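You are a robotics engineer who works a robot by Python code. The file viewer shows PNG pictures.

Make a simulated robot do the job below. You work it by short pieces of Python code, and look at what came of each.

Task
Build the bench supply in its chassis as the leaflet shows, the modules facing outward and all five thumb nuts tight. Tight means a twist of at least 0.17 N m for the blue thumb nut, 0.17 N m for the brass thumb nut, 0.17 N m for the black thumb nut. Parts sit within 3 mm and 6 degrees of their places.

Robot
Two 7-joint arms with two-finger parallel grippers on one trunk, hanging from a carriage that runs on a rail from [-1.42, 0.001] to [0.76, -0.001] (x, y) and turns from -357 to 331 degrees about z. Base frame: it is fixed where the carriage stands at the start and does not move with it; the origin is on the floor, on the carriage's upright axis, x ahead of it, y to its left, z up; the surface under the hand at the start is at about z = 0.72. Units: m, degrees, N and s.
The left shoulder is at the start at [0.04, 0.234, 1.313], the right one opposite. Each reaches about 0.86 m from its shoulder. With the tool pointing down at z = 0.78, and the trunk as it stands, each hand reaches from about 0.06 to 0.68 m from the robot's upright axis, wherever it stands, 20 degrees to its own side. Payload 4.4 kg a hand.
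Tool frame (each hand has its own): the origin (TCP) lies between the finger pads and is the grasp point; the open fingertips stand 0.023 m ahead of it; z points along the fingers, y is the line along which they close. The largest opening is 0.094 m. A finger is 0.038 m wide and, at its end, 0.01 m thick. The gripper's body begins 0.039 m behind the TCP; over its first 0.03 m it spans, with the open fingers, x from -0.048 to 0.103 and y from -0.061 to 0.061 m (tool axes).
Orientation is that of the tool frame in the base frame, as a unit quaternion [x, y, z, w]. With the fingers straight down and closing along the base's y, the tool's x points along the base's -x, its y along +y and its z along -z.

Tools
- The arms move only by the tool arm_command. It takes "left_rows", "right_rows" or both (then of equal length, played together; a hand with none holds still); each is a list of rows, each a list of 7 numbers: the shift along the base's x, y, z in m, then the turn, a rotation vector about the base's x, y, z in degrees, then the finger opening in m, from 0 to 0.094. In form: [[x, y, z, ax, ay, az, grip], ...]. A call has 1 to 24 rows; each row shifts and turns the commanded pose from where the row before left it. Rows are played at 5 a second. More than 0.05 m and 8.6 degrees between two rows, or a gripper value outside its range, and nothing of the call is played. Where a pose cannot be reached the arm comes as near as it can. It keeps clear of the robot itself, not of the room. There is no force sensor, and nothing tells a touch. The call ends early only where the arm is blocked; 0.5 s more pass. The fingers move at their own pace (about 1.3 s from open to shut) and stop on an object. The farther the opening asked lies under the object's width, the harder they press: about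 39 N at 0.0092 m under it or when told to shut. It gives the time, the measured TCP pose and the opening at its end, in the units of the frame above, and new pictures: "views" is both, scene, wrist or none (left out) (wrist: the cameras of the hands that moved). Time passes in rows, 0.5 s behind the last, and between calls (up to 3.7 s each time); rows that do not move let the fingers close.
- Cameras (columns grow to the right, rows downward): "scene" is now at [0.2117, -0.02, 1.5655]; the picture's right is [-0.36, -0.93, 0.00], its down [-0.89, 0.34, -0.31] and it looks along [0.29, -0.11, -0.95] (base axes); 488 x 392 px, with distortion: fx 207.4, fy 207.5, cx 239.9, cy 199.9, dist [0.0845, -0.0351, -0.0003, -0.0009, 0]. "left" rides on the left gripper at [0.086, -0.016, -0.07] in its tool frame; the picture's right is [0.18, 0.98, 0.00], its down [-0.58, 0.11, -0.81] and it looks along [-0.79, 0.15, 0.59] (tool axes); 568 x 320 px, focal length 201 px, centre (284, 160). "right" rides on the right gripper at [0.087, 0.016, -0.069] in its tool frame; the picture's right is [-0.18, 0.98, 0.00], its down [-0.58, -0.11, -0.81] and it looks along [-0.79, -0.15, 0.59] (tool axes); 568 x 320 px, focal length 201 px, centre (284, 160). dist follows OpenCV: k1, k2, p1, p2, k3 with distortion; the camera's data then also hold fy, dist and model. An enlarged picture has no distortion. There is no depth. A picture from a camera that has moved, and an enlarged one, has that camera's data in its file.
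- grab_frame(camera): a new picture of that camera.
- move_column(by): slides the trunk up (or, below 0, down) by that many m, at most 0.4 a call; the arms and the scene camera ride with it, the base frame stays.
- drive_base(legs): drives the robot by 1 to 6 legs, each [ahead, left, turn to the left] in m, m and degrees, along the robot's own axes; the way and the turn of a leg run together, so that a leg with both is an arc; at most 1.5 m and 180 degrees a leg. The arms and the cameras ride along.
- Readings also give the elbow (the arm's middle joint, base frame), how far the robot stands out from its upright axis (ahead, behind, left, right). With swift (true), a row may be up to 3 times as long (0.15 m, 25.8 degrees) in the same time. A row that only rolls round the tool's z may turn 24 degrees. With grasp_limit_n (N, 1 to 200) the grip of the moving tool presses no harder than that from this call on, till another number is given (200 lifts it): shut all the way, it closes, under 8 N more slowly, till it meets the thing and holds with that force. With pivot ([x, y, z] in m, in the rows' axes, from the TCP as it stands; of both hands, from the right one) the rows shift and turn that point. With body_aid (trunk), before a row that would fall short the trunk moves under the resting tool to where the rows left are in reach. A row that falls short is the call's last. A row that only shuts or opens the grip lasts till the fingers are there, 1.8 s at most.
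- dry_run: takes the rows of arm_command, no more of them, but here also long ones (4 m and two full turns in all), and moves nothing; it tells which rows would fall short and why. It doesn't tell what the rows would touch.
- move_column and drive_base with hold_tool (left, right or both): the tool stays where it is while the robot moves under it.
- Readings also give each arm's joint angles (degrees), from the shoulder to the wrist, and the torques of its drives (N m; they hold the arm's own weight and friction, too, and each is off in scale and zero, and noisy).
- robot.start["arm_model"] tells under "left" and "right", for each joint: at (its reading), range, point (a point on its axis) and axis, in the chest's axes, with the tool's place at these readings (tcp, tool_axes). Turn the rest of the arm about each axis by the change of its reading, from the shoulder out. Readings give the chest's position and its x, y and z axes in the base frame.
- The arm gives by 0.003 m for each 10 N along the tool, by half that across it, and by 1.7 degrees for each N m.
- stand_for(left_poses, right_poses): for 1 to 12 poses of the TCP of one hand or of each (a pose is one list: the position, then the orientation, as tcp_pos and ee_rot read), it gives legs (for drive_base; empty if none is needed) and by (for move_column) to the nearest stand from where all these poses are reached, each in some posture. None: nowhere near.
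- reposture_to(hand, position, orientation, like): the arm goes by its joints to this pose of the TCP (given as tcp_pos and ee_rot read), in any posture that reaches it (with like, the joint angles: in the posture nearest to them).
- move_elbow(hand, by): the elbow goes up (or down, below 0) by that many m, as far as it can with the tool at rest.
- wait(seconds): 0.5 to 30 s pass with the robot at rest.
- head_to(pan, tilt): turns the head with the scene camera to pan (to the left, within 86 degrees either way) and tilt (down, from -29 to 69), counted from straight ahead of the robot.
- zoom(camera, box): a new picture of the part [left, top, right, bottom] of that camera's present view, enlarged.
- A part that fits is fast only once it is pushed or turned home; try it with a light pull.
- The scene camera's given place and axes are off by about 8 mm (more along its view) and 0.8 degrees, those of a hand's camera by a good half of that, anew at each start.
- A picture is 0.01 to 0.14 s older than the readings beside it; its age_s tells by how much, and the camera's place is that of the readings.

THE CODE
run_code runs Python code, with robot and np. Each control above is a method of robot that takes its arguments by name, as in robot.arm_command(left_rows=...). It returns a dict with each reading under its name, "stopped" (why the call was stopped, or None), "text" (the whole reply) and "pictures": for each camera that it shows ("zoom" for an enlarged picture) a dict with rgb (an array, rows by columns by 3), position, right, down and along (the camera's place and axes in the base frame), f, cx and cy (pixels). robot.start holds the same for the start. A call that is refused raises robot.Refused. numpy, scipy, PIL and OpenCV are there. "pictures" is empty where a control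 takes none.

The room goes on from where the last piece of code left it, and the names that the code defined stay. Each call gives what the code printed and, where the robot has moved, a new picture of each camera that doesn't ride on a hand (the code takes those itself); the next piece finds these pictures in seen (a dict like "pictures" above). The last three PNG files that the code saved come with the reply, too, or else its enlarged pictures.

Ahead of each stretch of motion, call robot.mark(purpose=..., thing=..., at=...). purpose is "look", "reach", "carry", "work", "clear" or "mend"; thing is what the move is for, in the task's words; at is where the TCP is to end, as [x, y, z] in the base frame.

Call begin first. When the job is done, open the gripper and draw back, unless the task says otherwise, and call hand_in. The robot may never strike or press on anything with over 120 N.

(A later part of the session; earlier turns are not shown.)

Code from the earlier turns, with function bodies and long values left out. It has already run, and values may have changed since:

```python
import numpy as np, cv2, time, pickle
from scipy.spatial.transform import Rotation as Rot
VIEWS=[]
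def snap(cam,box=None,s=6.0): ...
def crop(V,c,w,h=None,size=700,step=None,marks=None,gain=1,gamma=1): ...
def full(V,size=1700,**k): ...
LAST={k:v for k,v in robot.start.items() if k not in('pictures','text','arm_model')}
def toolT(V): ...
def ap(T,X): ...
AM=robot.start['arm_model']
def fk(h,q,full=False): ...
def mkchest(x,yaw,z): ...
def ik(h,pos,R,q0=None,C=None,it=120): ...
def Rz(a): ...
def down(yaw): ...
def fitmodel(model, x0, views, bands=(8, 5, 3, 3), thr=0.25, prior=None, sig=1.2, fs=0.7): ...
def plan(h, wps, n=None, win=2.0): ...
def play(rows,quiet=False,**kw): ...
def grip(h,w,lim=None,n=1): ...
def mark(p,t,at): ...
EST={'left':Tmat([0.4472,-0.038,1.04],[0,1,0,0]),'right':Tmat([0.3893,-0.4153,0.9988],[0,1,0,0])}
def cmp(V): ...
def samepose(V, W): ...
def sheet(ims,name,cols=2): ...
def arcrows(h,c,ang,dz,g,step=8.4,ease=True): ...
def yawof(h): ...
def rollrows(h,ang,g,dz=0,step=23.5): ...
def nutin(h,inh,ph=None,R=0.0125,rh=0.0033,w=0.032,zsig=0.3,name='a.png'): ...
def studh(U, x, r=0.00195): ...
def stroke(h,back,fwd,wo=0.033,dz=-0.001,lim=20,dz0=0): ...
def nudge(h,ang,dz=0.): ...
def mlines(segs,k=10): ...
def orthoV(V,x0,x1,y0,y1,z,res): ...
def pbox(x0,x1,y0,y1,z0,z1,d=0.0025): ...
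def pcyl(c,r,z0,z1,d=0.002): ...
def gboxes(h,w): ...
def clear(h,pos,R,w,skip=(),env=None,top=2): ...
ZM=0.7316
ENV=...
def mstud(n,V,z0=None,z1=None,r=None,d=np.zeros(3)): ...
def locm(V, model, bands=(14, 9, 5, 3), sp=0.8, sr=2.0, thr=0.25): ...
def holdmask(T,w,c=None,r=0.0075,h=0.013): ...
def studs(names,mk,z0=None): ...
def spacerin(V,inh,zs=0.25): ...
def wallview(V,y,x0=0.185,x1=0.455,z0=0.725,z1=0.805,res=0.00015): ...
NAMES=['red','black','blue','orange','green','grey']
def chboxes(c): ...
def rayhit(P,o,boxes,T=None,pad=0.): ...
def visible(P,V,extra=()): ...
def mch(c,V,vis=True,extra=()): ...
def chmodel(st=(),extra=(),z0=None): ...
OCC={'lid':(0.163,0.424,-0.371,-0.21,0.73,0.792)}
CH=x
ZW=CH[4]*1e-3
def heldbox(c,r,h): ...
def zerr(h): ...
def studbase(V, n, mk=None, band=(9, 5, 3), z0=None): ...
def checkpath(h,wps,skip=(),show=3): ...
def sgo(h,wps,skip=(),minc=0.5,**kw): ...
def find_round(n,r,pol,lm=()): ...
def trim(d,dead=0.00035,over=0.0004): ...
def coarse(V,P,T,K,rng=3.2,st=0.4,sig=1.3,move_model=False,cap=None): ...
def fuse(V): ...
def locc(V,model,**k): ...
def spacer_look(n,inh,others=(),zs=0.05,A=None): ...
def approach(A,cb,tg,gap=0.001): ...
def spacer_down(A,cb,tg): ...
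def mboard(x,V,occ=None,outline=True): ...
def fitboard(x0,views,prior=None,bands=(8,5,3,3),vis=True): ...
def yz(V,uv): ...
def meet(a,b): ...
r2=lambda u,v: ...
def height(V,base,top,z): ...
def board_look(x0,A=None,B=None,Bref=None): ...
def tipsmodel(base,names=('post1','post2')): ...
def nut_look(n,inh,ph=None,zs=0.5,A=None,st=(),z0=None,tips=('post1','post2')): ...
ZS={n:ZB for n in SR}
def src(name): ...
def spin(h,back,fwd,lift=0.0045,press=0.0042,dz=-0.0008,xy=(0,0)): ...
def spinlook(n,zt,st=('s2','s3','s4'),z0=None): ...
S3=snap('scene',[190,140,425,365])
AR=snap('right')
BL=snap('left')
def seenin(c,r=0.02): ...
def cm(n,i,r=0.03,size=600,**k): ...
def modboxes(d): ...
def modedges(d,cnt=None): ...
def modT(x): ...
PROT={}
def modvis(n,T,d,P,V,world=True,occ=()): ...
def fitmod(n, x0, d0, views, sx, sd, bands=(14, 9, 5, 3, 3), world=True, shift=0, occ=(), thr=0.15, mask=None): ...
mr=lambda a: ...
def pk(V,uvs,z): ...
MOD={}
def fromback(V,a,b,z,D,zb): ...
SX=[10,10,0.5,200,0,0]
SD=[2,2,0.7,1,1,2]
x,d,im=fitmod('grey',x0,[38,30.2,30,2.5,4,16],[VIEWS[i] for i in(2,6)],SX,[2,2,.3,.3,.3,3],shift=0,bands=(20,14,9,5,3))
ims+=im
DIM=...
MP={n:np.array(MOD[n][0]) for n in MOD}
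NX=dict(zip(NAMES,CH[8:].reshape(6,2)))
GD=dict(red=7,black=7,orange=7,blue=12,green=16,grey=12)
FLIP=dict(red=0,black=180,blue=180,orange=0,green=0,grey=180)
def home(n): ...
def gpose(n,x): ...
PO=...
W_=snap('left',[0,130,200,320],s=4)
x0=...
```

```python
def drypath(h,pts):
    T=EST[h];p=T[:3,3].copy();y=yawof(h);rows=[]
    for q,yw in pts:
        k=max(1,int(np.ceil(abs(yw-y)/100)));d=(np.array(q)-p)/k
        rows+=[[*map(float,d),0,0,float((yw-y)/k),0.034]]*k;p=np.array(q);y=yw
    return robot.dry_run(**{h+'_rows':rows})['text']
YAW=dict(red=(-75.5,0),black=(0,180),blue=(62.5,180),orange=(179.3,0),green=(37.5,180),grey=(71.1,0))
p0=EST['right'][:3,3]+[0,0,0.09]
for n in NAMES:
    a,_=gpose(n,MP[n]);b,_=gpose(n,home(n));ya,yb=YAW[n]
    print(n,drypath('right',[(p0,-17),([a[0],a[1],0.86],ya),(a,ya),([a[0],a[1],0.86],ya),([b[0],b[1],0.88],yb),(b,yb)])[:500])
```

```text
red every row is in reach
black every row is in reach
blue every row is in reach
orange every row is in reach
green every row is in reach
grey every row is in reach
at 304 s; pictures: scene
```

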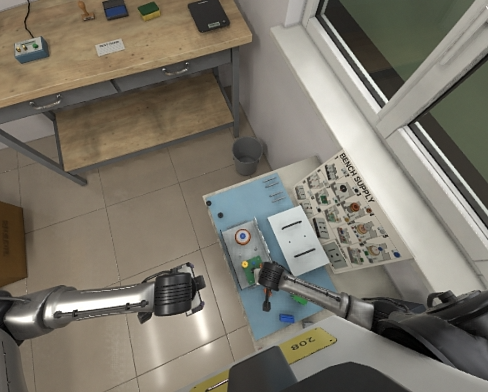

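```python
src31=r'''
def modenv(n,x):
    T=modT(x);P=np.vstack([pbox(*b,d=0.002) for b in modboxes(DIM[n])])
    if n in PROT:
        w,h,L,zc=PROT[n];P=np.vstack([P,pbox(-w/2,w/2,0.005,0.005+L,zc-h/2,zc+h/2,d=0.002)])
    ENV['m_'+n]=ap(T,P)
def Tx(T):
    yaw=np.arctan2(-T[0,1],T[1,1]);w=Rot.from_matrix(T[:3,:3]@Rz(np.degrees(yaw)).T).as_rotvec();return np.r_[T[:3,3]*1e3,(yaw+w[2])*1e3,w[0]*1e3,w[1]*1e3]
def mod_see(n,sd=0,box=(170,0,420,190)):
    A=snap('right',list(box));fuse(A);cmp(A)
    x,d,ims=fitmod(n,MP[n],DIM[n],[A],[10,10,1.5,100,4,4],np.zeros(6)+sd,bands=(24,16,10,6,4,3))
    G=np.linalg.inv(toolT(A))@modT(x);sheet([ims[0],full(A,1000,gamma=0.7)],'a.png');return A,x,G
def mod_grasp(n,A,x,lim=25):
    g,yw=gpose(n,x);T=toolT(A);d=g-T[:3,3];xa=T[:3,0];dy=(yw-np.degrees(np.arctan2(-xa[1],-xa[0]))+180)%360-180
    print('move',np.round(d*1e3,1),'dyaw %.1f'%dy);t=trim(d[:2]);p=EST['right'][:3,3]+[t[0],t[1],d[2]];R=down(yawof('right')+dy)
    sgo('right',[(p+[0,0,-d[2]*0.45],R,None,0.25),(p,None,None,0.2)],win=1.0,skip=('m_'+n,))
    grip('right',0.0,lim=lim);ENV.pop('m_'+n,None)
    G=np.eye(4);G[:3,:3]=down(FLIP[n]).T;G[:3,3]=-G[:3,:3]@np.array([0,-0.0055,(DIM[n][2]-GD[n]+23.5)*1e-3]);return G
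def mod_inhand(n,G,A=None,sx=(2,0.6,1.5,10,12,25),sd=0,bands=(14,9,5,3,3)):
    if A is None:A=snap('right',[170,0,420,190]);fuse(A)
    x,d,ims=fitmod(n,Tx(toolT(A)@G),DIM[n],[A],sx,np.zeros(6)+sd,bands=bands);G=np.linalg.inv(toolT(A))@modT(x)
    print(' in hand: centre top',np.round(ap(G,[0,-0.0055,DIM[n][2]*1e-3])*1e3,2),'rot',np.round(np.degrees(Rot.from_matrix(G[:3,:3]@down(FLIP[n])).as_rotvec()),2));return A,x,G,ims[0]
'''
exec(src31)
PROT.update(red=(0.012,0.012,0.007,0.01425),black=(0.012,0.012,0.007,0.01425),orange=(0.016,0.011,0.003,0.01425));GD.update(red=6.5,black=6.5)
x,d,im=fitmod('black',MP['black'],DIM['black'],[VIEWS[i] for i in(142,134,122,125)],[10,10,.3,200,0,0],[.3]*6,shift=4);MP['black']=x;sheet(im,'b.png',4)
for n in NAMES:modenv(n,MP[n])
ENV['table']=pbox(-0.15,0.011,-0.3,0.023,0.719,0.72,0.005)
EST['right'][:3,3]=toolT(AR)[:3,3];p=EST['right'][:3,3].copy();g,yw=gpose('red',MP['red'])
mark('clear','brass thumb nut',p+[0,0,0.06]);grip('right',0.028)
mark('reach','red module',g)
r=sgo('right',[(p+[0,0,0.03],None,None,0.45),(p+[-0.004,0.002,0.065],None,0.034),(g+[0.04,-0.02,0.075],down(-70)),(g+[0,0,0.05],down(yw),None,0.6),(g+[0,0,0.025],None,None,0.4)],skip=('s4',))
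A,x,G=mod_see('red',sd=0.3)
```

```text
black pos [ 158.57 -161.    733.53] yaw 179.52 tilt [0. 0.] dims [23.95 16.04 28.37  3.03  4.11 13.96] n [128, 75, 50, 76] med 0.22 shift [ 1.2 -1.2 -0.6  2.8 -3.1 -1.4 -3.9 -0.5]
scaled 0.8333333333333334
t=305.1 stopped: None
  right [ 0.2123 -0.1083  0.779 ] d(mm) [ 1.5  2.6 -0.7] d(deg) [ 0.2 -0.  -0.1] w 0.0284 q [-18.  18. -44. 100.   0. -74.  64.] tq [-1.44, -0.14, -0.31, 7.65, -0.11, -0.24, 0.12] elb [ 0.01 -0.33  1.06]
rows 14 clearance [(4.0, 'conn', 'tip+1', 0), (4.0, 'sink', 'tip+1', 1), (6.5, 'cap2', 'tip+1', 0)]
t=308.5 stopped: None
  right [-0.0339  0.0077  0.7906] d(mm) [0.2 1.7 0.1] d(deg) [ 0.1 -0.1 -0.2] w 0.0345 q [-50.  -1. -41.  91. -38. -56. 127.] tq [-12.65, -3.95, -5.66, 5.19, -0.06, -0.25, 0.06] elb [-0.18 -0.21  1.15]
view 145 right [-0.034   0.0067  0.7904] -EST mm [ 0.1  0.8 -0.1] deg [-0.05 -0.11 -0.03]
red pos [-26.41   7.21 720.44] yaw -75.77 tilt [-0.18  0.18] dims [24.   16.08 28.52  3.    4.2  14.  ] n [156] med 0.19 shift
at 308 s; pictures: scene, b.png, a.png
```

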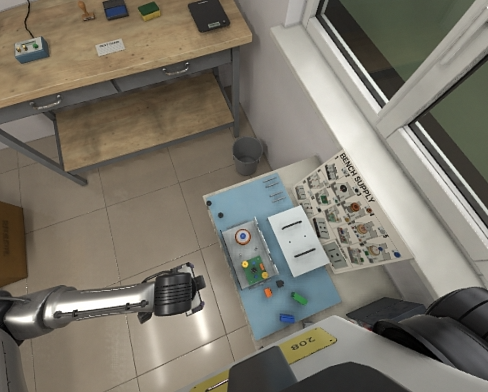

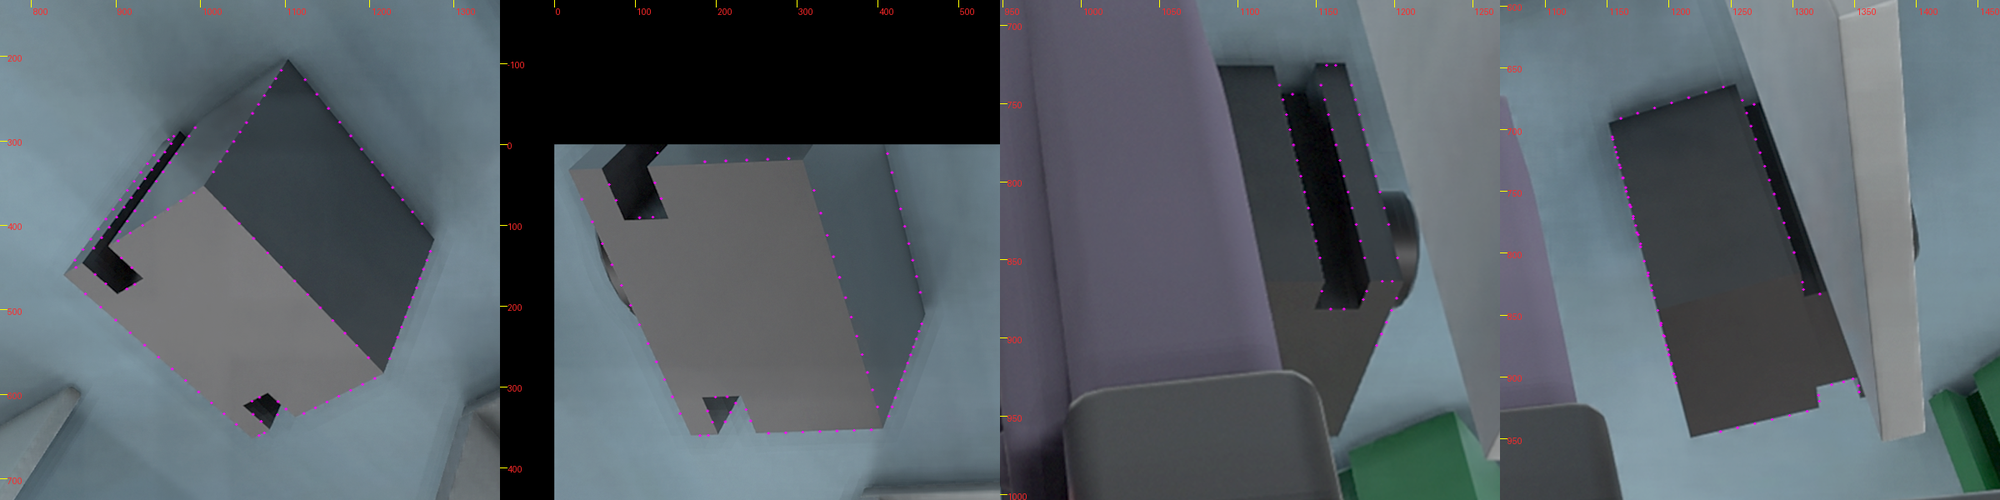

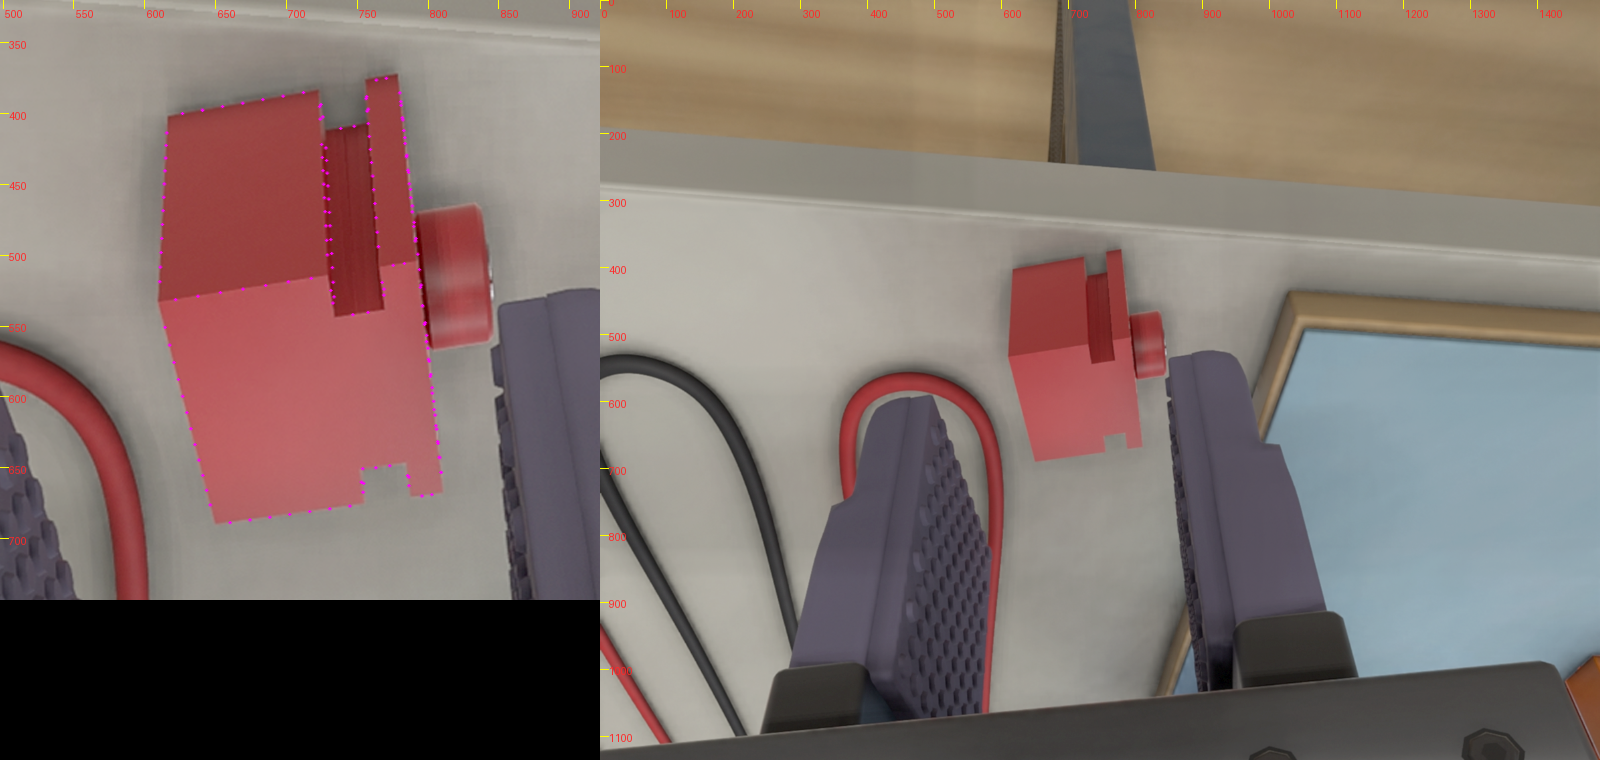

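```python
for n in DIM:DIM[n][4]=4.2
n='red';G=mod_grasp(n,A,x)
A,x,G,im=mod_inhand(n,G);sheet([im,full(A,1000,gamma=0.7)],'a.png')
```

```text
move [  2.4  -0.7 -24.4] dyaw -0.3
rows 5 clearance [(15.9, 'mat', 'tip+1', 4), (22.6, 'table', 'tip+1', 4), (88.3, 'm_blue', 'box', 4)]
t=309.8 stopped: None
  right [-0.0311  0.0078  0.7672] d(mm) [1.  2.2 1.1] d(deg) [ 0.  -0.3 -0.1] w 0.0345 q [-47.  -2. -40.  86. -38. -54. 130.] tq [-11.96, -3.61, -4.73, 5.5, 0.01, -0.26, 0.08] elb [-0.16 -0.2   1.14]
t=311.1 stopped: None
  right [-0.0311  0.0077  0.7673] d(mm) [1.  2.1 1.2] d(deg) [ 0.  -0.2 -0.1] w 0.0201 q [-47.  -2. -40.  86. -38. -54. 130.] tq [-11.87, -4.05, -4.88, 5.34, -0.11, -0.23, 0.07] elb [-0.16 -0.2   1.14]
red pos [-25.67   7.62 720.42] yaw -75.84 tilt [-0.01 -0.22] dims [24.  16.  28.5  3.   4.2 14. ] n [73] med 0.21 shift 
 in hand: centre top [-0.6   0.1  17.28] rot [-0.15  0.   -0.03]
at 311 s; pictures: scene, a.png
```

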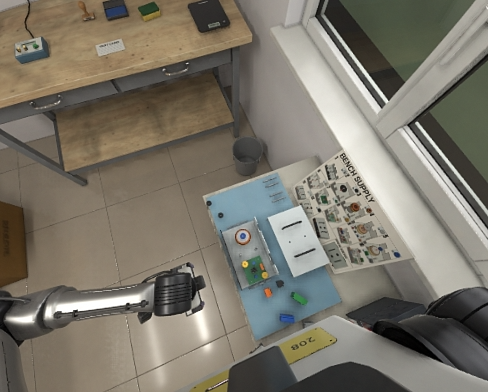

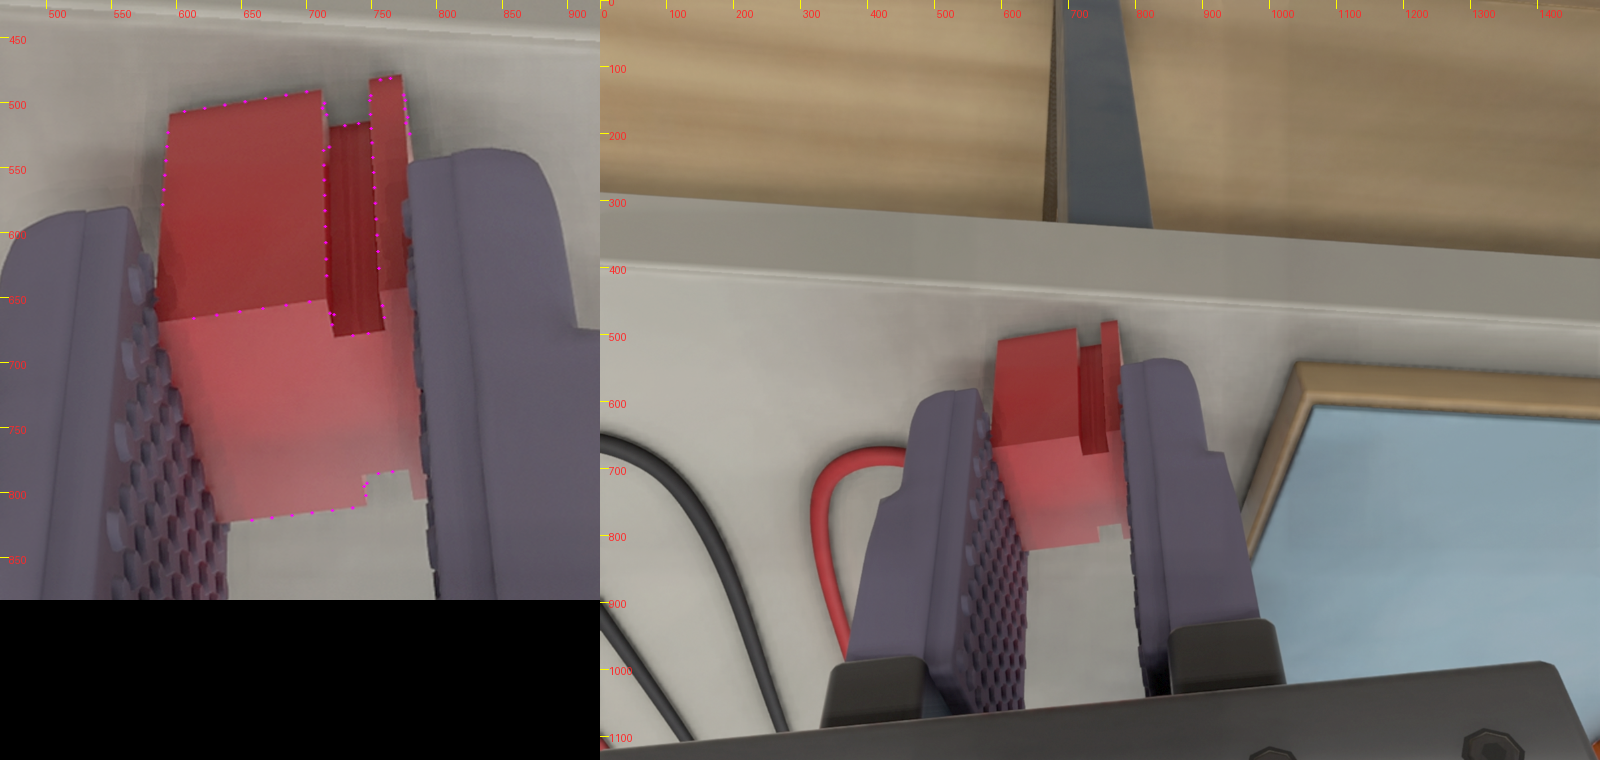

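```python
src32=r'''
def mod_tcp(n,G,yb,zb):
    R=down(yb);h=home(n)*1e-3;return np.array([h[0],h[1],zb])-R@G[:3,3],R
def held_clear(n,G,wps):
    o=plan('right',wps);P=np.vstack([pbox(*b,d=0.004) for b in modboxes(DIM[n])]);P=P[P[:,2]<0.005];from scipy.spatial import cKDTree
    res=[]
    for k,E in ENV.items():
        if k in('mat','table'):continue
        tr=cKDTree(E);res.append((round(1e3*min(tr.query(ap(G,P)@R.T+p)[0].min() for p,R,_ in o),1),k))
    print('held clearance',sorted(res)[:3])
def modocc(n,T):
    W,H=DIM[n][0]*1e-3,DIM[n][2]*1e-3;return [((-W/2-.0005,W/2+.0005,-0.0167,0.0056+(PROT[n][2] if n in PROT else 0),-0.0005,H),T)]
def mod_look(n,G,left=True,box=(130,0,440,200),st=('s2','s3'),A=None):
    if A is None:A=snap('right',list(box))
    fuse(A);A,x,G,im=mod_inhand(n,G,A)
    locc(A,tipsmodel(chmodel(list(st),modocc(n,toolT(A)@G),z0=ZS)));cmp(A);T=toolT(A)@G;x=Tx(T);h=home(n)
    off=h[:3]-x[:3];dyaw=(np.degrees((h[3]-x[3])*1e-3)+180)%360-180
    print('NEED mm',np.round(off[:2],2),'bottom over wall %.2f'%(x[2]-CH[4]),'over seat %.2f'%(x[2]-h[2]),'dyaw %.2f'%dyaw,'tilt',np.round(np.degrees(x[4:6]*1e-3),2))
    ims=[im,full(A,1100,marks=[A.proj(A.fitpts)],gamma=0.7)];sheet(ims,'a.png')
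    if left:
        B=snap('left',[190,50,400,150]);samepose(B,BL);locm(B,tipsmodel(chmodel(list(st),modocc(n,T),z0=ZS)),bands=(5,4,3))
        try:
            xb,_,ib=fitmod(n,x,DIM[n],[B],[2,0.3,0.3,0,0,0],np.zeros(6),bands=(8,5,4,3));print(' left says need',np.round(h[:2]-xb[:2],2));ib[0].save('b.png')
        except Exception as e:print(e)
    return A,G,off*1e-3,dyaw,x
'''
exec(src32)
ENV['front']=np.vstack([pbox(*b,d=0.002) for b in chboxes(CH)[0] if b[2]>-0.05]);ENV['back']=np.vstack([pbox(*b,d=0.002) for b in chboxes(CH)[0] if b[2]<-0.05])
t,R=mod_tcp(n,G,0,ZW+0.003);g=EST['right'][:3,3].copy()
wps=[(g+[0,0,0.04],None,None,0.5),([0.02,0.0,0.85],down(-60)),([0.18,t[1],0.868],down(-5)),(t+[0,0,0.015],R,None,0.6),(t,None,None,0.2)]
held_clear(n,G,wps)
mark('carry','red module',t-[0,0,0.033]);r=sgo('right',wps,skip=('mat','table'))
A,G,off,dyaw,x=mod_look(n,G)
```

```text
held clearance [(np.float64(3.1), 'front'), (np.float64(52.9), 'sink'), (np.float64(54.1), 's1')]
rows 16 clearance [(25.4, 'front', 'tip+1', 15), (60.0, 'sink', 'tip-1', 15), (66.5, 's1', 'tip-1', 15)]
t=315.2 stopped: None
  right [ 0.2289 -0.005   0.8464] d(mm) [ 0.5  2.7 -0.2] d(deg) [ 0.  -0.  -0.2] w 0.0201 q [-13.   8. -51. 104.  -5. -90.  52.] tq [-0.08, -4.59, -1.63, 8.58, -0.12, -0.17, 0.15] elb [ 0.03 -0.26  1.04]
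red pos [229.24  -0.45 800.33] yaw 0.05 tilt [0.18 0.13] dims [24.  16.  28.5  3.   4.2 14. ] n [69] med 0.16 shift 
 in hand: centre top [-0.8   0.1  17.46] rot [-0.14  0.04 -0.11]
locm 147 [-0.81 -0.99  0.55 -1.06 -1.03  1.67] n 159 med 0.41
view 147 right [ 0.2276 -0.0067  0.8465] -EST mm [-0.7  1.  -0.1] deg [ 0.03  0.12 -0.02]
NEED mm [ 0.65 -1.04] bottom over wall 2.70 over seat 32.88 dyaw -0.09 tilt [0.17 0.16]
locm 148 [-1.31  1.6  -1.09 -0.68  1.81  3.09] n 262 med 0.23
red pos [228.31  -1.   800.53] yaw 0.09 tilt [0.17 0.16] dims [24.  16.  28.5  3.   4.2 14. ] n [0] med 0.00 shift 
 left says need [ 0.65 -1.04]
at 315 s; pictures: scene, a.png, b.png
```

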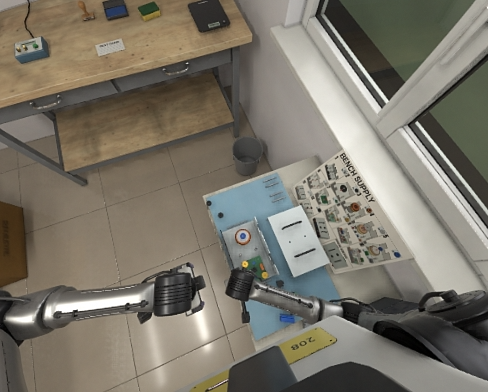

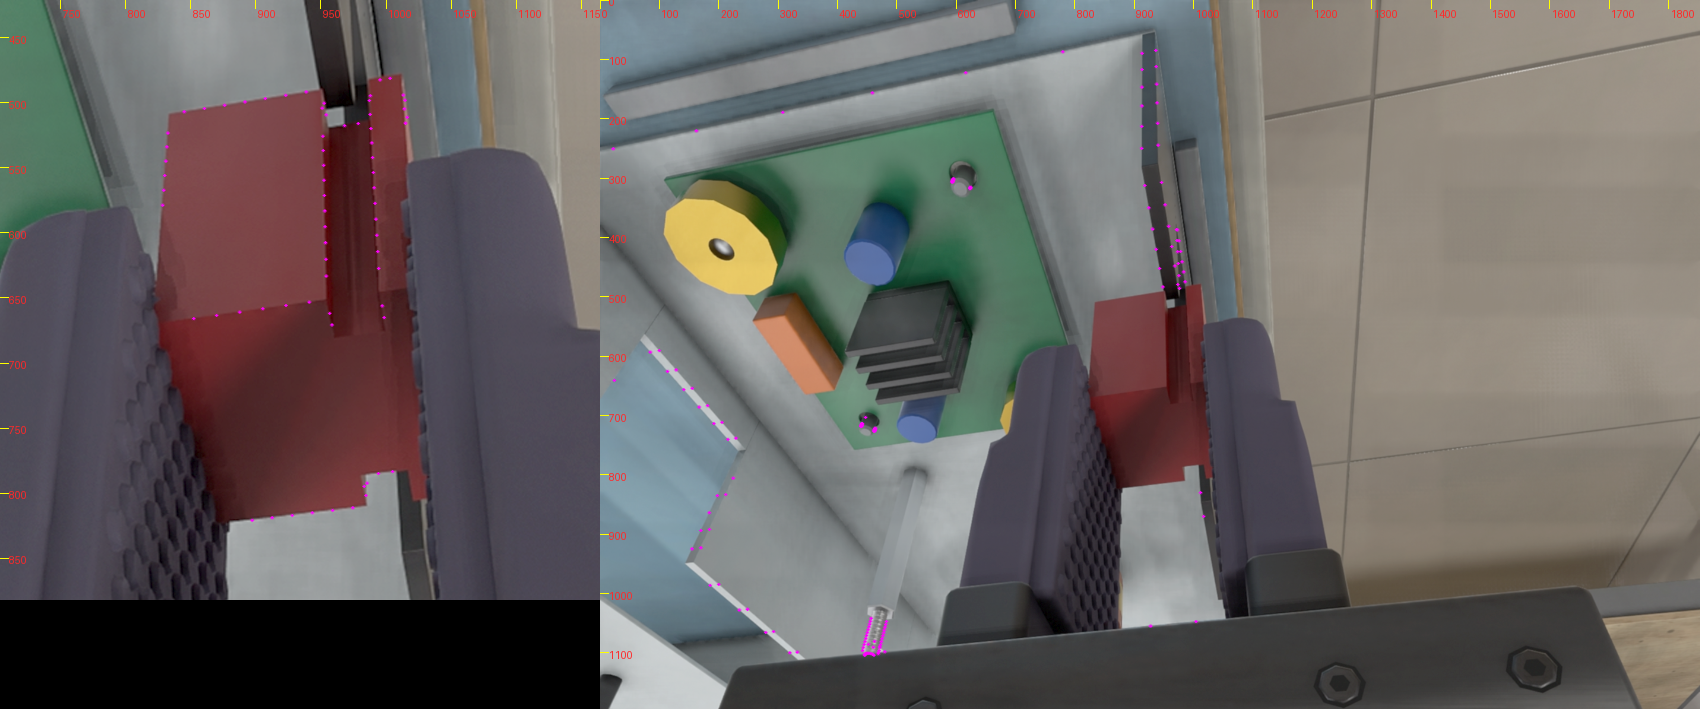

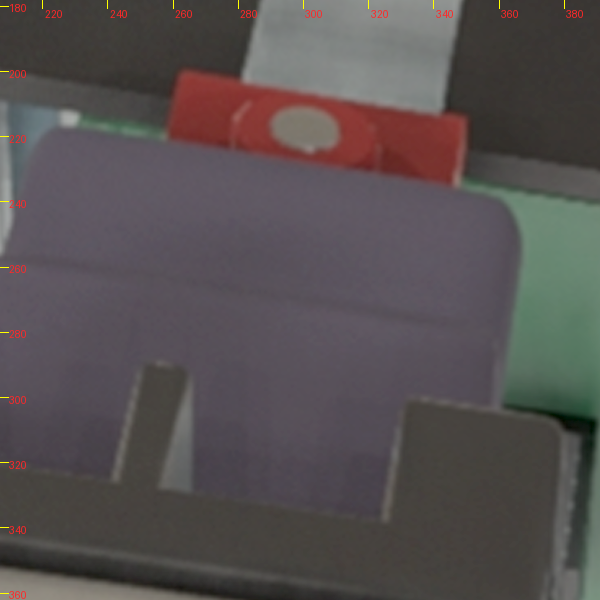

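```python
src33=r'''
def leftcheck(n,x,B=None,zv=0.008):
    B=B or VIEWS[-1];W=DIM[n][0]*1e-3;yf=0.0051;h=home(n)
    def m(u,V):
        T=modT(np.r_[u[0],x[1],u[1],x[3:]]);P,t=mlines([([-W/2,yf,0],[W/2,yf,0]),([-W/2,yf,0],[-W/2,yf,zv]),([W/2,yf,0],[W/2,yf,zv])],8);return ap(T,P),t@T[:3,:3].T
    u,res,_=fitmodel(m,[x[0],x[2]],[B],bands=(6,4,3),thr=0.1)
    def m2(v,V):
        y=CH[2]*1e-3;a,b=NX[n]*1e-3+v[0]*1e-3;z0=CH[6]*1e-3+v[1]*1e-3;return mlines([([a,y,z0],[b,y,z0]),([a,y,z0],[a,y,z0+0.018]),([b,y,z0],[b,y,z0+0.018])],8)
    v,res2,_=fitmodel(m2,[0,0],[B],bands=(3,2.5),thr=0.1,prior=lambda v:[v[0]/0.05,v[1]/0.05])
    print(' left: need x %.2f, height diff %.2f res %.2f'%(h[0]-u[0],u[1]-x[2],res));q=np.vstack([B.proj(m(u,B)[0]),B.proj(m2([0,0],B)[0])])
    return crop(B,q.mean(0),np.ptp(q,axis=0).max()*1.5,size=600,marks=[q],gamma=0.7)
'''
exec(src33)
leftcheck(n,x).save('a.png')
```

```text
left: need x 0.89, height diff -0.00 res 0.30
at 315 s; pictures: a.png
```

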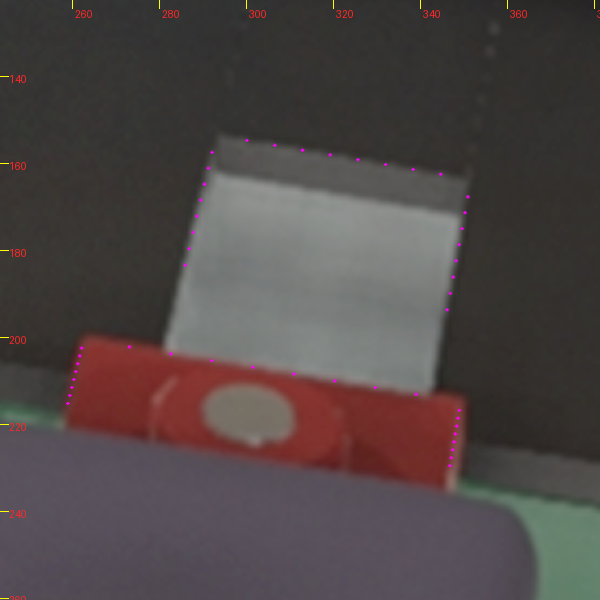

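```python
src34=r'''
def mod_trim(off,dyaw,x,gap=1.0):
    t=trim(off[:2],dead=0.00025,over=0.0003);dz=(CH[4]+gap-x[2])*1e-3;a=float(dyaw) if abs(dyaw)>0.35 else 0.
    return play({'right':[[t[0]*0.6,t[1]*0.6,dz*0.5,0,0,a*0.6,0],[t[0]*0.4,t[1]*0.4,dz*0.5,0,0,a*0.4,0]]})
def mod_both(n,G,**k):
    A,G,off,dyaw,x=mod_look(n,G,left=False,**k)
    if n not in('green','grey'):
        B=snap('left',[190,50,400,150]);samepose(B,BL);locm(B,tipsmodel(chmodel(['s2','s3'],modocc(n,modT(x)),z0=ZS)),bands=(5,4,3));leftcheck(n,x,B).save('b.png')
    return A,G,off,dyaw,x
'''
exec(src34)
off[0]=0.00075;r=mod_trim(off,dyaw,x)
A,G,off,dyaw,x=mod_both(n,G)
```

```text
t=315.8 stopped: None
  right [ 0.2292 -0.006   0.8456] d(mm) [0.4 2.5 0.7] d(deg) [-0.   0.1 -0.2] w 0.0201 q [-13.   8. -51. 104.  -5. -89.  52.] tq [0.99, -4.29, -1.41, 8.78, -0.02, -0.23, 0.05] elb [ 0.03 -0.26  1.04]
red pos [230.37  -1.22 799.04] yaw 0.05 tilt [0.17 0.05] dims [24.  16.  28.5  3.   4.2 14. ] n [71] med 0.16 shift 
 in hand: centre top [-0.78  0.11 17.46] rot [-0.14  0.05 -0.12]
locm 149 [-2.45 -0.78  1.02 -0.36  0.85  2.43] n 156 med 0.45
view 149 right [ 0.2284 -0.0069  0.8454] -EST mm [-0.4  1.5  0.5] deg [0.05 0.06 0.01]
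NEED mm [-0.11 -0.84] bottom over wall 1.64 over seat 31.82 dyaw -0.12 tilt [0.19 0.11]
locm 150 [-1.3   1.64 -1.05 -0.62  1.87  3.1 ] n 268 med 0.23
 left: need x 0.07, height diff -0.04 res 0.28
at 316 s; pictures: scene, a.png, b.png
```

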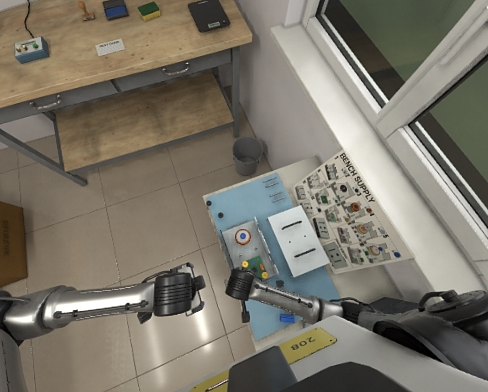

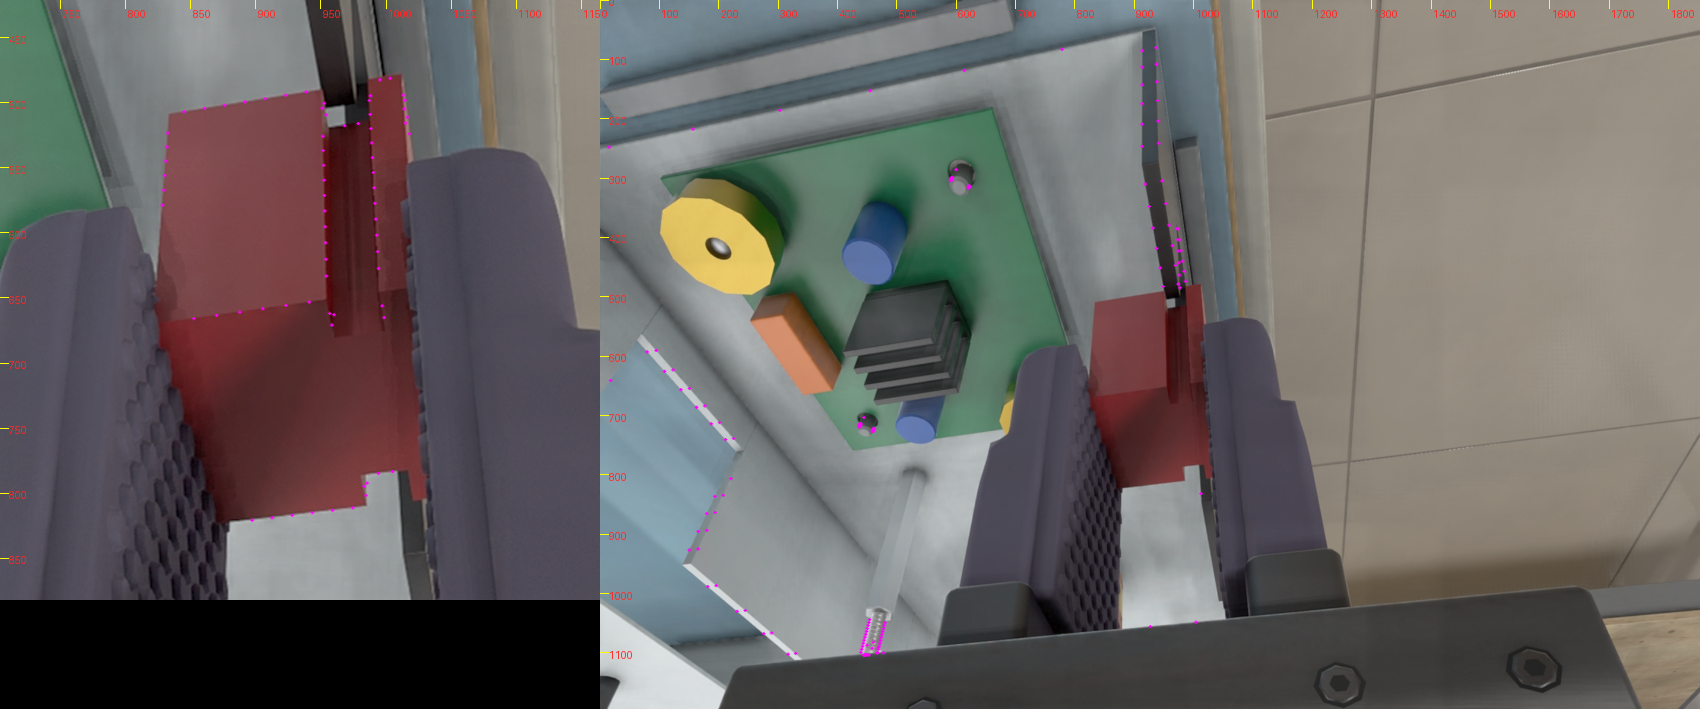

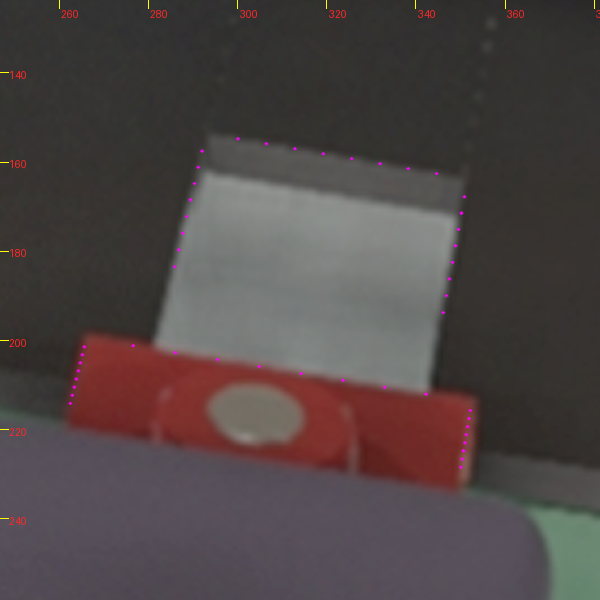

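```python
r=play({'right':[[0,-0.0008,-0.0003,0,0,0,0],[0,0,-0.002,0,0,0,0],[0,0,-0.0025,0,0,0,0]]})
A,G,off,dyaw,x=mod_look(n,G,left=False)
```

```text
t=316.7 stopped: None
  right [ 0.2297 -0.0082  0.8404] d(mm) [0.9 1.1 0.3] d(deg) [-0.   0.1 -0.2] w 0.0201 q [-13.   8. -51. 103.  -5. -88.  51.] tq [0.07, -3.79, -1.52, 8.42, -0.11, -0.17, 0.12] elb [ 0.03 -0.26  1.04]
red pos [230.51  -2.74 793.79] yaw 0.01 tilt [0.21 0.08] dims [24.  16.  28.5  3.   4.2 14. ] n [66] med 0.14 shift 
 in hand: centre top [-0.81  0.08 17.49] rot [-0.14  0.02 -0.08]
locm 151 [-2.82 -0.28  1.69 -1.7   0.06  1.91] n 131 med 0.41
view 151 right [ 0.2279 -0.0081  0.8405] -EST mm [-0.9  1.1  0.4] deg [ 0.05  0.12 -0.01]
NEED mm [0.33 0.4 ] bottom over wall -3.30 over seat 26.87 dyaw -0.06 tilt [0.19 0.14]
at 317 s; pictures: scene, a.png
```

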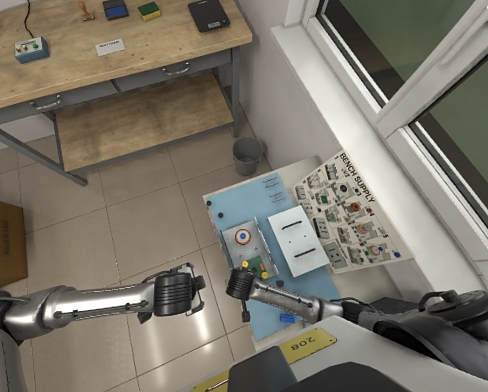

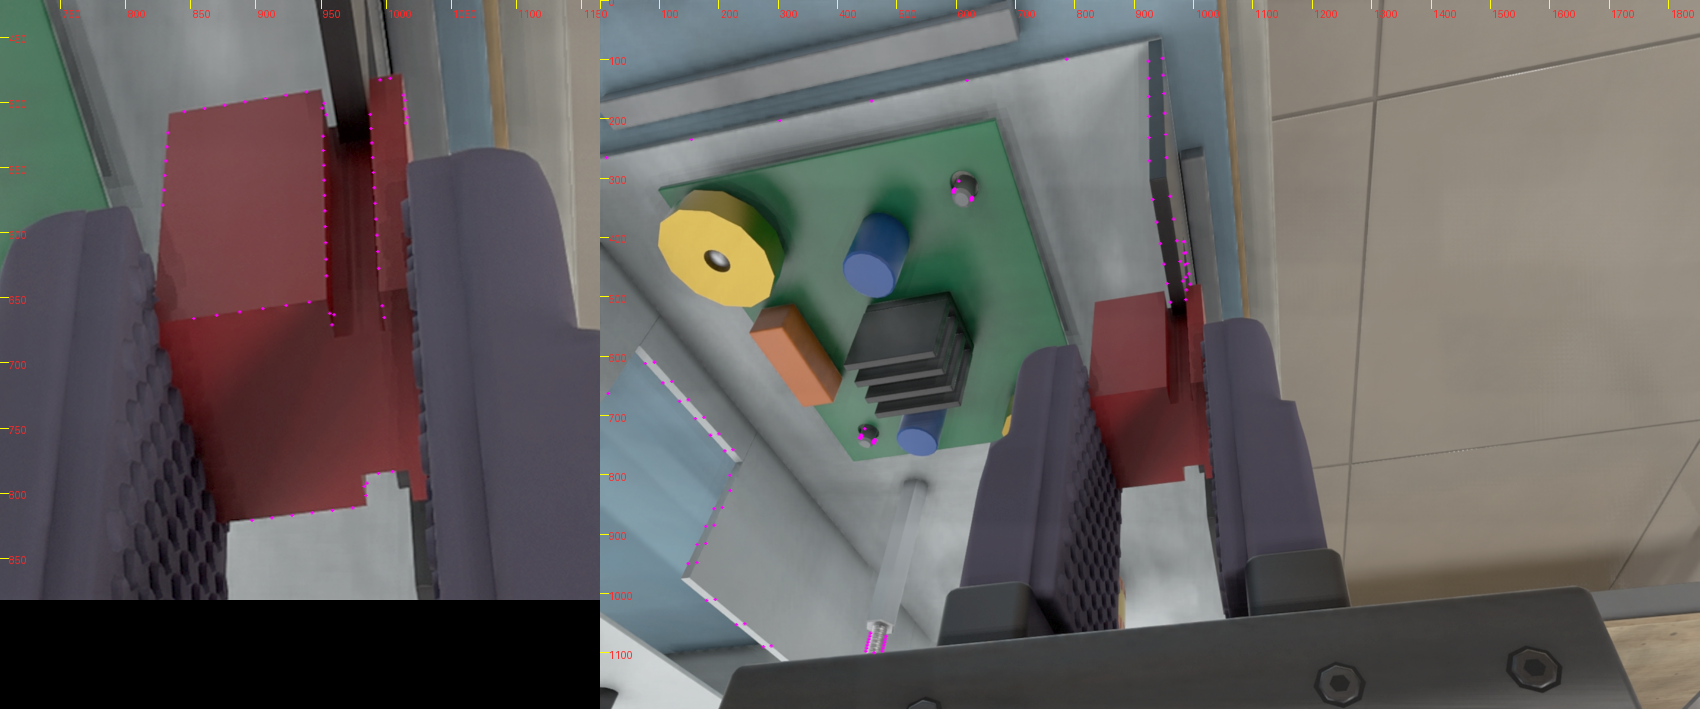

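```python
src35=r'''
def mod_seat(x,n,off,press=0.003):
    d=(x[2]-home(n)[2])*1e-3;t=np.clip(off[:2],-0.0006,0.0006)*0.4;k=int(np.ceil((d-0.002)/0.008))
    rows=[[t[0]/k,t[1]/k,-(d-0.002)/k,0,0,0,0.]]*k+[[0,0,-0.003,0,0,0,0.],[0,0,-(press-0.001),0,0,0,0.]]
    r=play({'right':rows});print('zerr',round(zerr('right'),1));return r
'''
exec(src35)
mark('work','red module',EST['right'][:3,3]-[0,0,0.027]);r=mod_seat(x,n,off)
A,G,off,dyaw,x=mod_look(n,G,left=False)
```

```text
t=318.0 stopped: None
  right [ 0.2298 -0.0082  0.8151] d(mm) [0.9 0.9 4.9] d(deg) [ 0.  -0.  -0.3] w 0.0201 q [-13.   8. -51.  98.  -5. -84.  52.] tq [0.36, -2.9, -0.75, 4.71, -0.05, 0.18, 0.02] elb [ 0.03 -0.26  1.04]
zerr 4.9
red pos [230.53  -2.36 767.01] yaw 0.11 tilt [0.22 0.09] dims [24.  16.  28.5  3.   4.2 14. ] n [58] med 0.19 shift 
 in hand: centre top [-0.84  0.08 17.53] rot [-0.15  0.04 -0.23]
locm 152 [-2.13 -1.1   0.78 -0.71 -0.6   3.7 ] n 112 med 0.52
view 152 right [ 0.2285 -0.0077  0.8146] -EST mm [-0.4  1.4  4.4] deg [ 0.08  0.05 -0.03]
NEED mm [-0.29 -0.02] bottom over wall -29.25 over seat 0.92 dyaw -0.21 tilt [0.24 0.09]
at 318 s; pictures: scene, a.png
```

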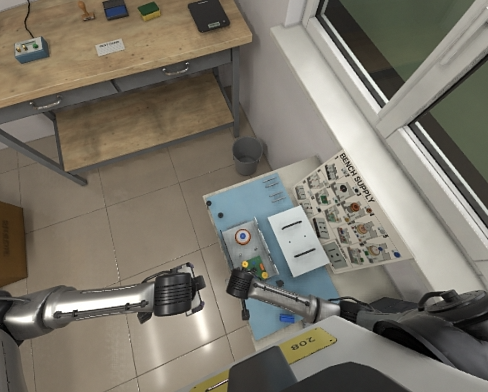

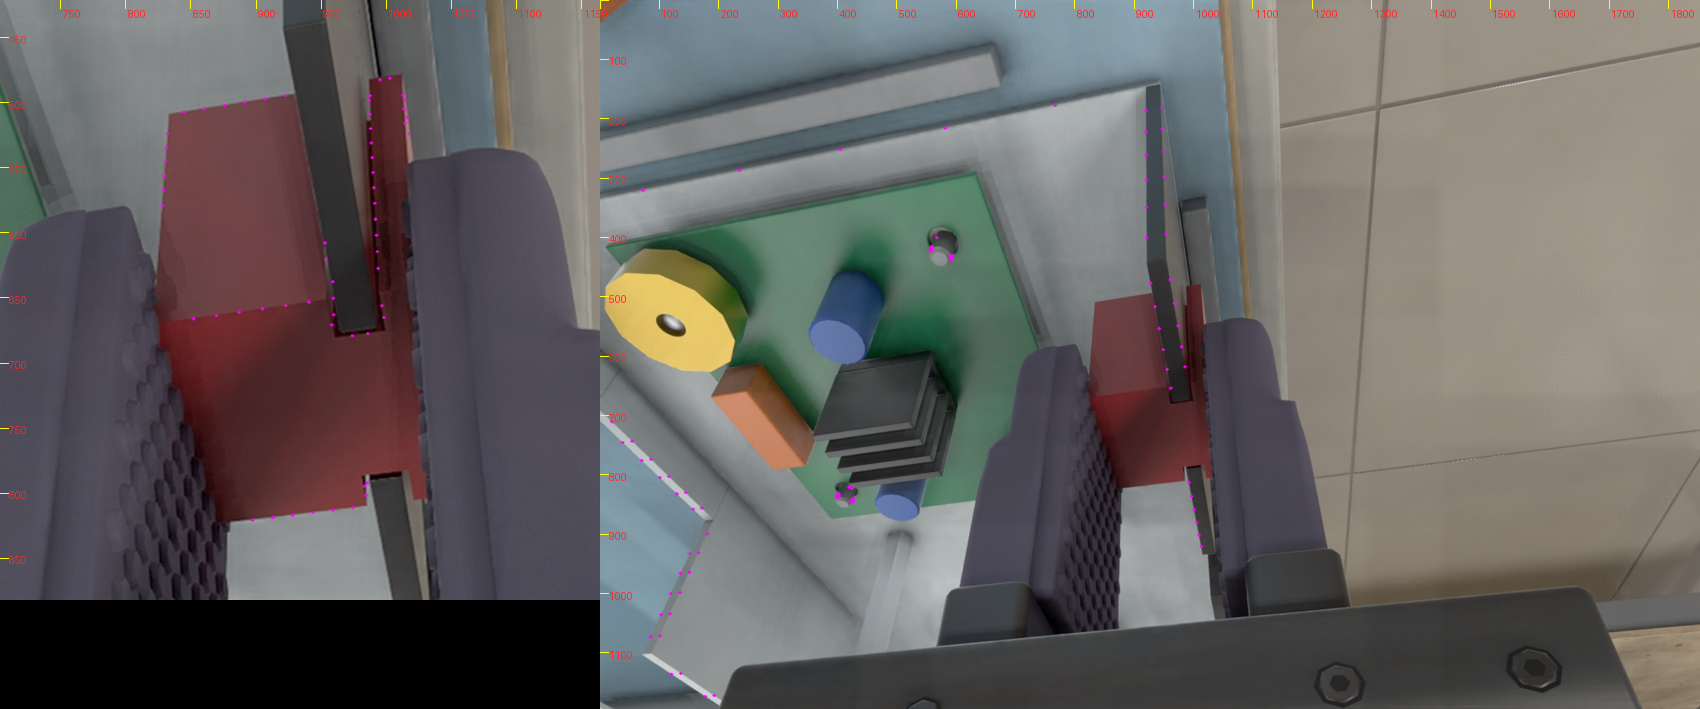

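```python
r=play({'right':[[0,0,-0.003,0,0,0,0]]});print('zerr',zerr('right'))
A,G,off,dyaw,x=mod_both(n,G)
r=play({'right':[[0,0,0.005,0,0,0,0],[0,0,0.0045,0,0,0,0]]});print('zerr',zerr('right'))
A,G,off,dyaw,x=mod_look(n,G,left=False)
```

```text
t=318.4 stopped: None
  right [ 0.2298 -0.0081  0.815 ] d(mm) [0.9 1.  7.8] d(deg) [ 0.  -0.  -0.3] w 0.0201 q [-13.   7. -51.  98.  -5. -84.  52.] tq [-1.21, -1.97, -0.81, 2.76, -0.01, 0.54, 0.09] elb [ 0.03 -0.26  1.04]
zerr 7.779921948985913
red pos [230.5   -2.29 766.01] yaw 0.22 tilt [0.23 0.05] dims [24.  16.  28.5  3.   4.2 14. ] n [50] med 0.16 shift 
 in hand: centre top [-0.8   0.09 17.5 ] rot [-0.18  0.04 -0.34]
locm 153 [-2.07 -1.14  0.74 -0.49 -0.2   3.88] n 113 med 0.48
view 153 right [ 0.2285 -0.0077  0.8145] -EST mm [-0.4  1.4  7.3] deg [ 0.08  0.01 -0.02]
NEED mm [-0.3 -0.1] bottom over wall -29.30 over seat 0.87 dyaw -0.32 tilt [0.26 0.05]
locm 154 [-1.29  0.9  -1.21 -1.03  1.83  2.97] n 232 med 0.23
 left: need x -0.03, height diff -0.56 res 0.34
t=319.3 stopped: None
  right [ 0.2295 -0.0054  0.8177] d(mm) [0.6 3.7 1. ] d(deg) [ 0.  -0.  -0.2] w 0.0201 q [-13.   8. -51.  98.  -5. -84.  51.] tq [0.23, -3.66, -1.6, 8.64, -0.01, -0.27, 0.07] elb [ 0.03 -0.26  1.04]
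zerr 0.9799219489859956
red pos [229.7   -1.33 771.1 ] yaw 0.33 tilt [0.23 0.1 ] dims [24.  16.  28.5  3.   4.2 14. ] n [56] med 0.18 shift 
 in hand: centre top [-0.74  0.16 17.4 ] rot [-0.18  0.05 -0.45]
locm 155 [-0.97 -0.68  0.8  -1.13 -0.52  4.09] n 111 med 0.53
view 155 right [ 0.2279 -0.0073  0.8174] -EST mm [-1.1  1.8  0.7] deg [ 0.04  0.06 -0.02]
NEED mm [ 0.49 -0.56] bottom over wall -26.30 over seat 3.87 dyaw -0.44 tilt [0.22 0.11]
at 319 s; pictures: scene, b.png, a.png
```

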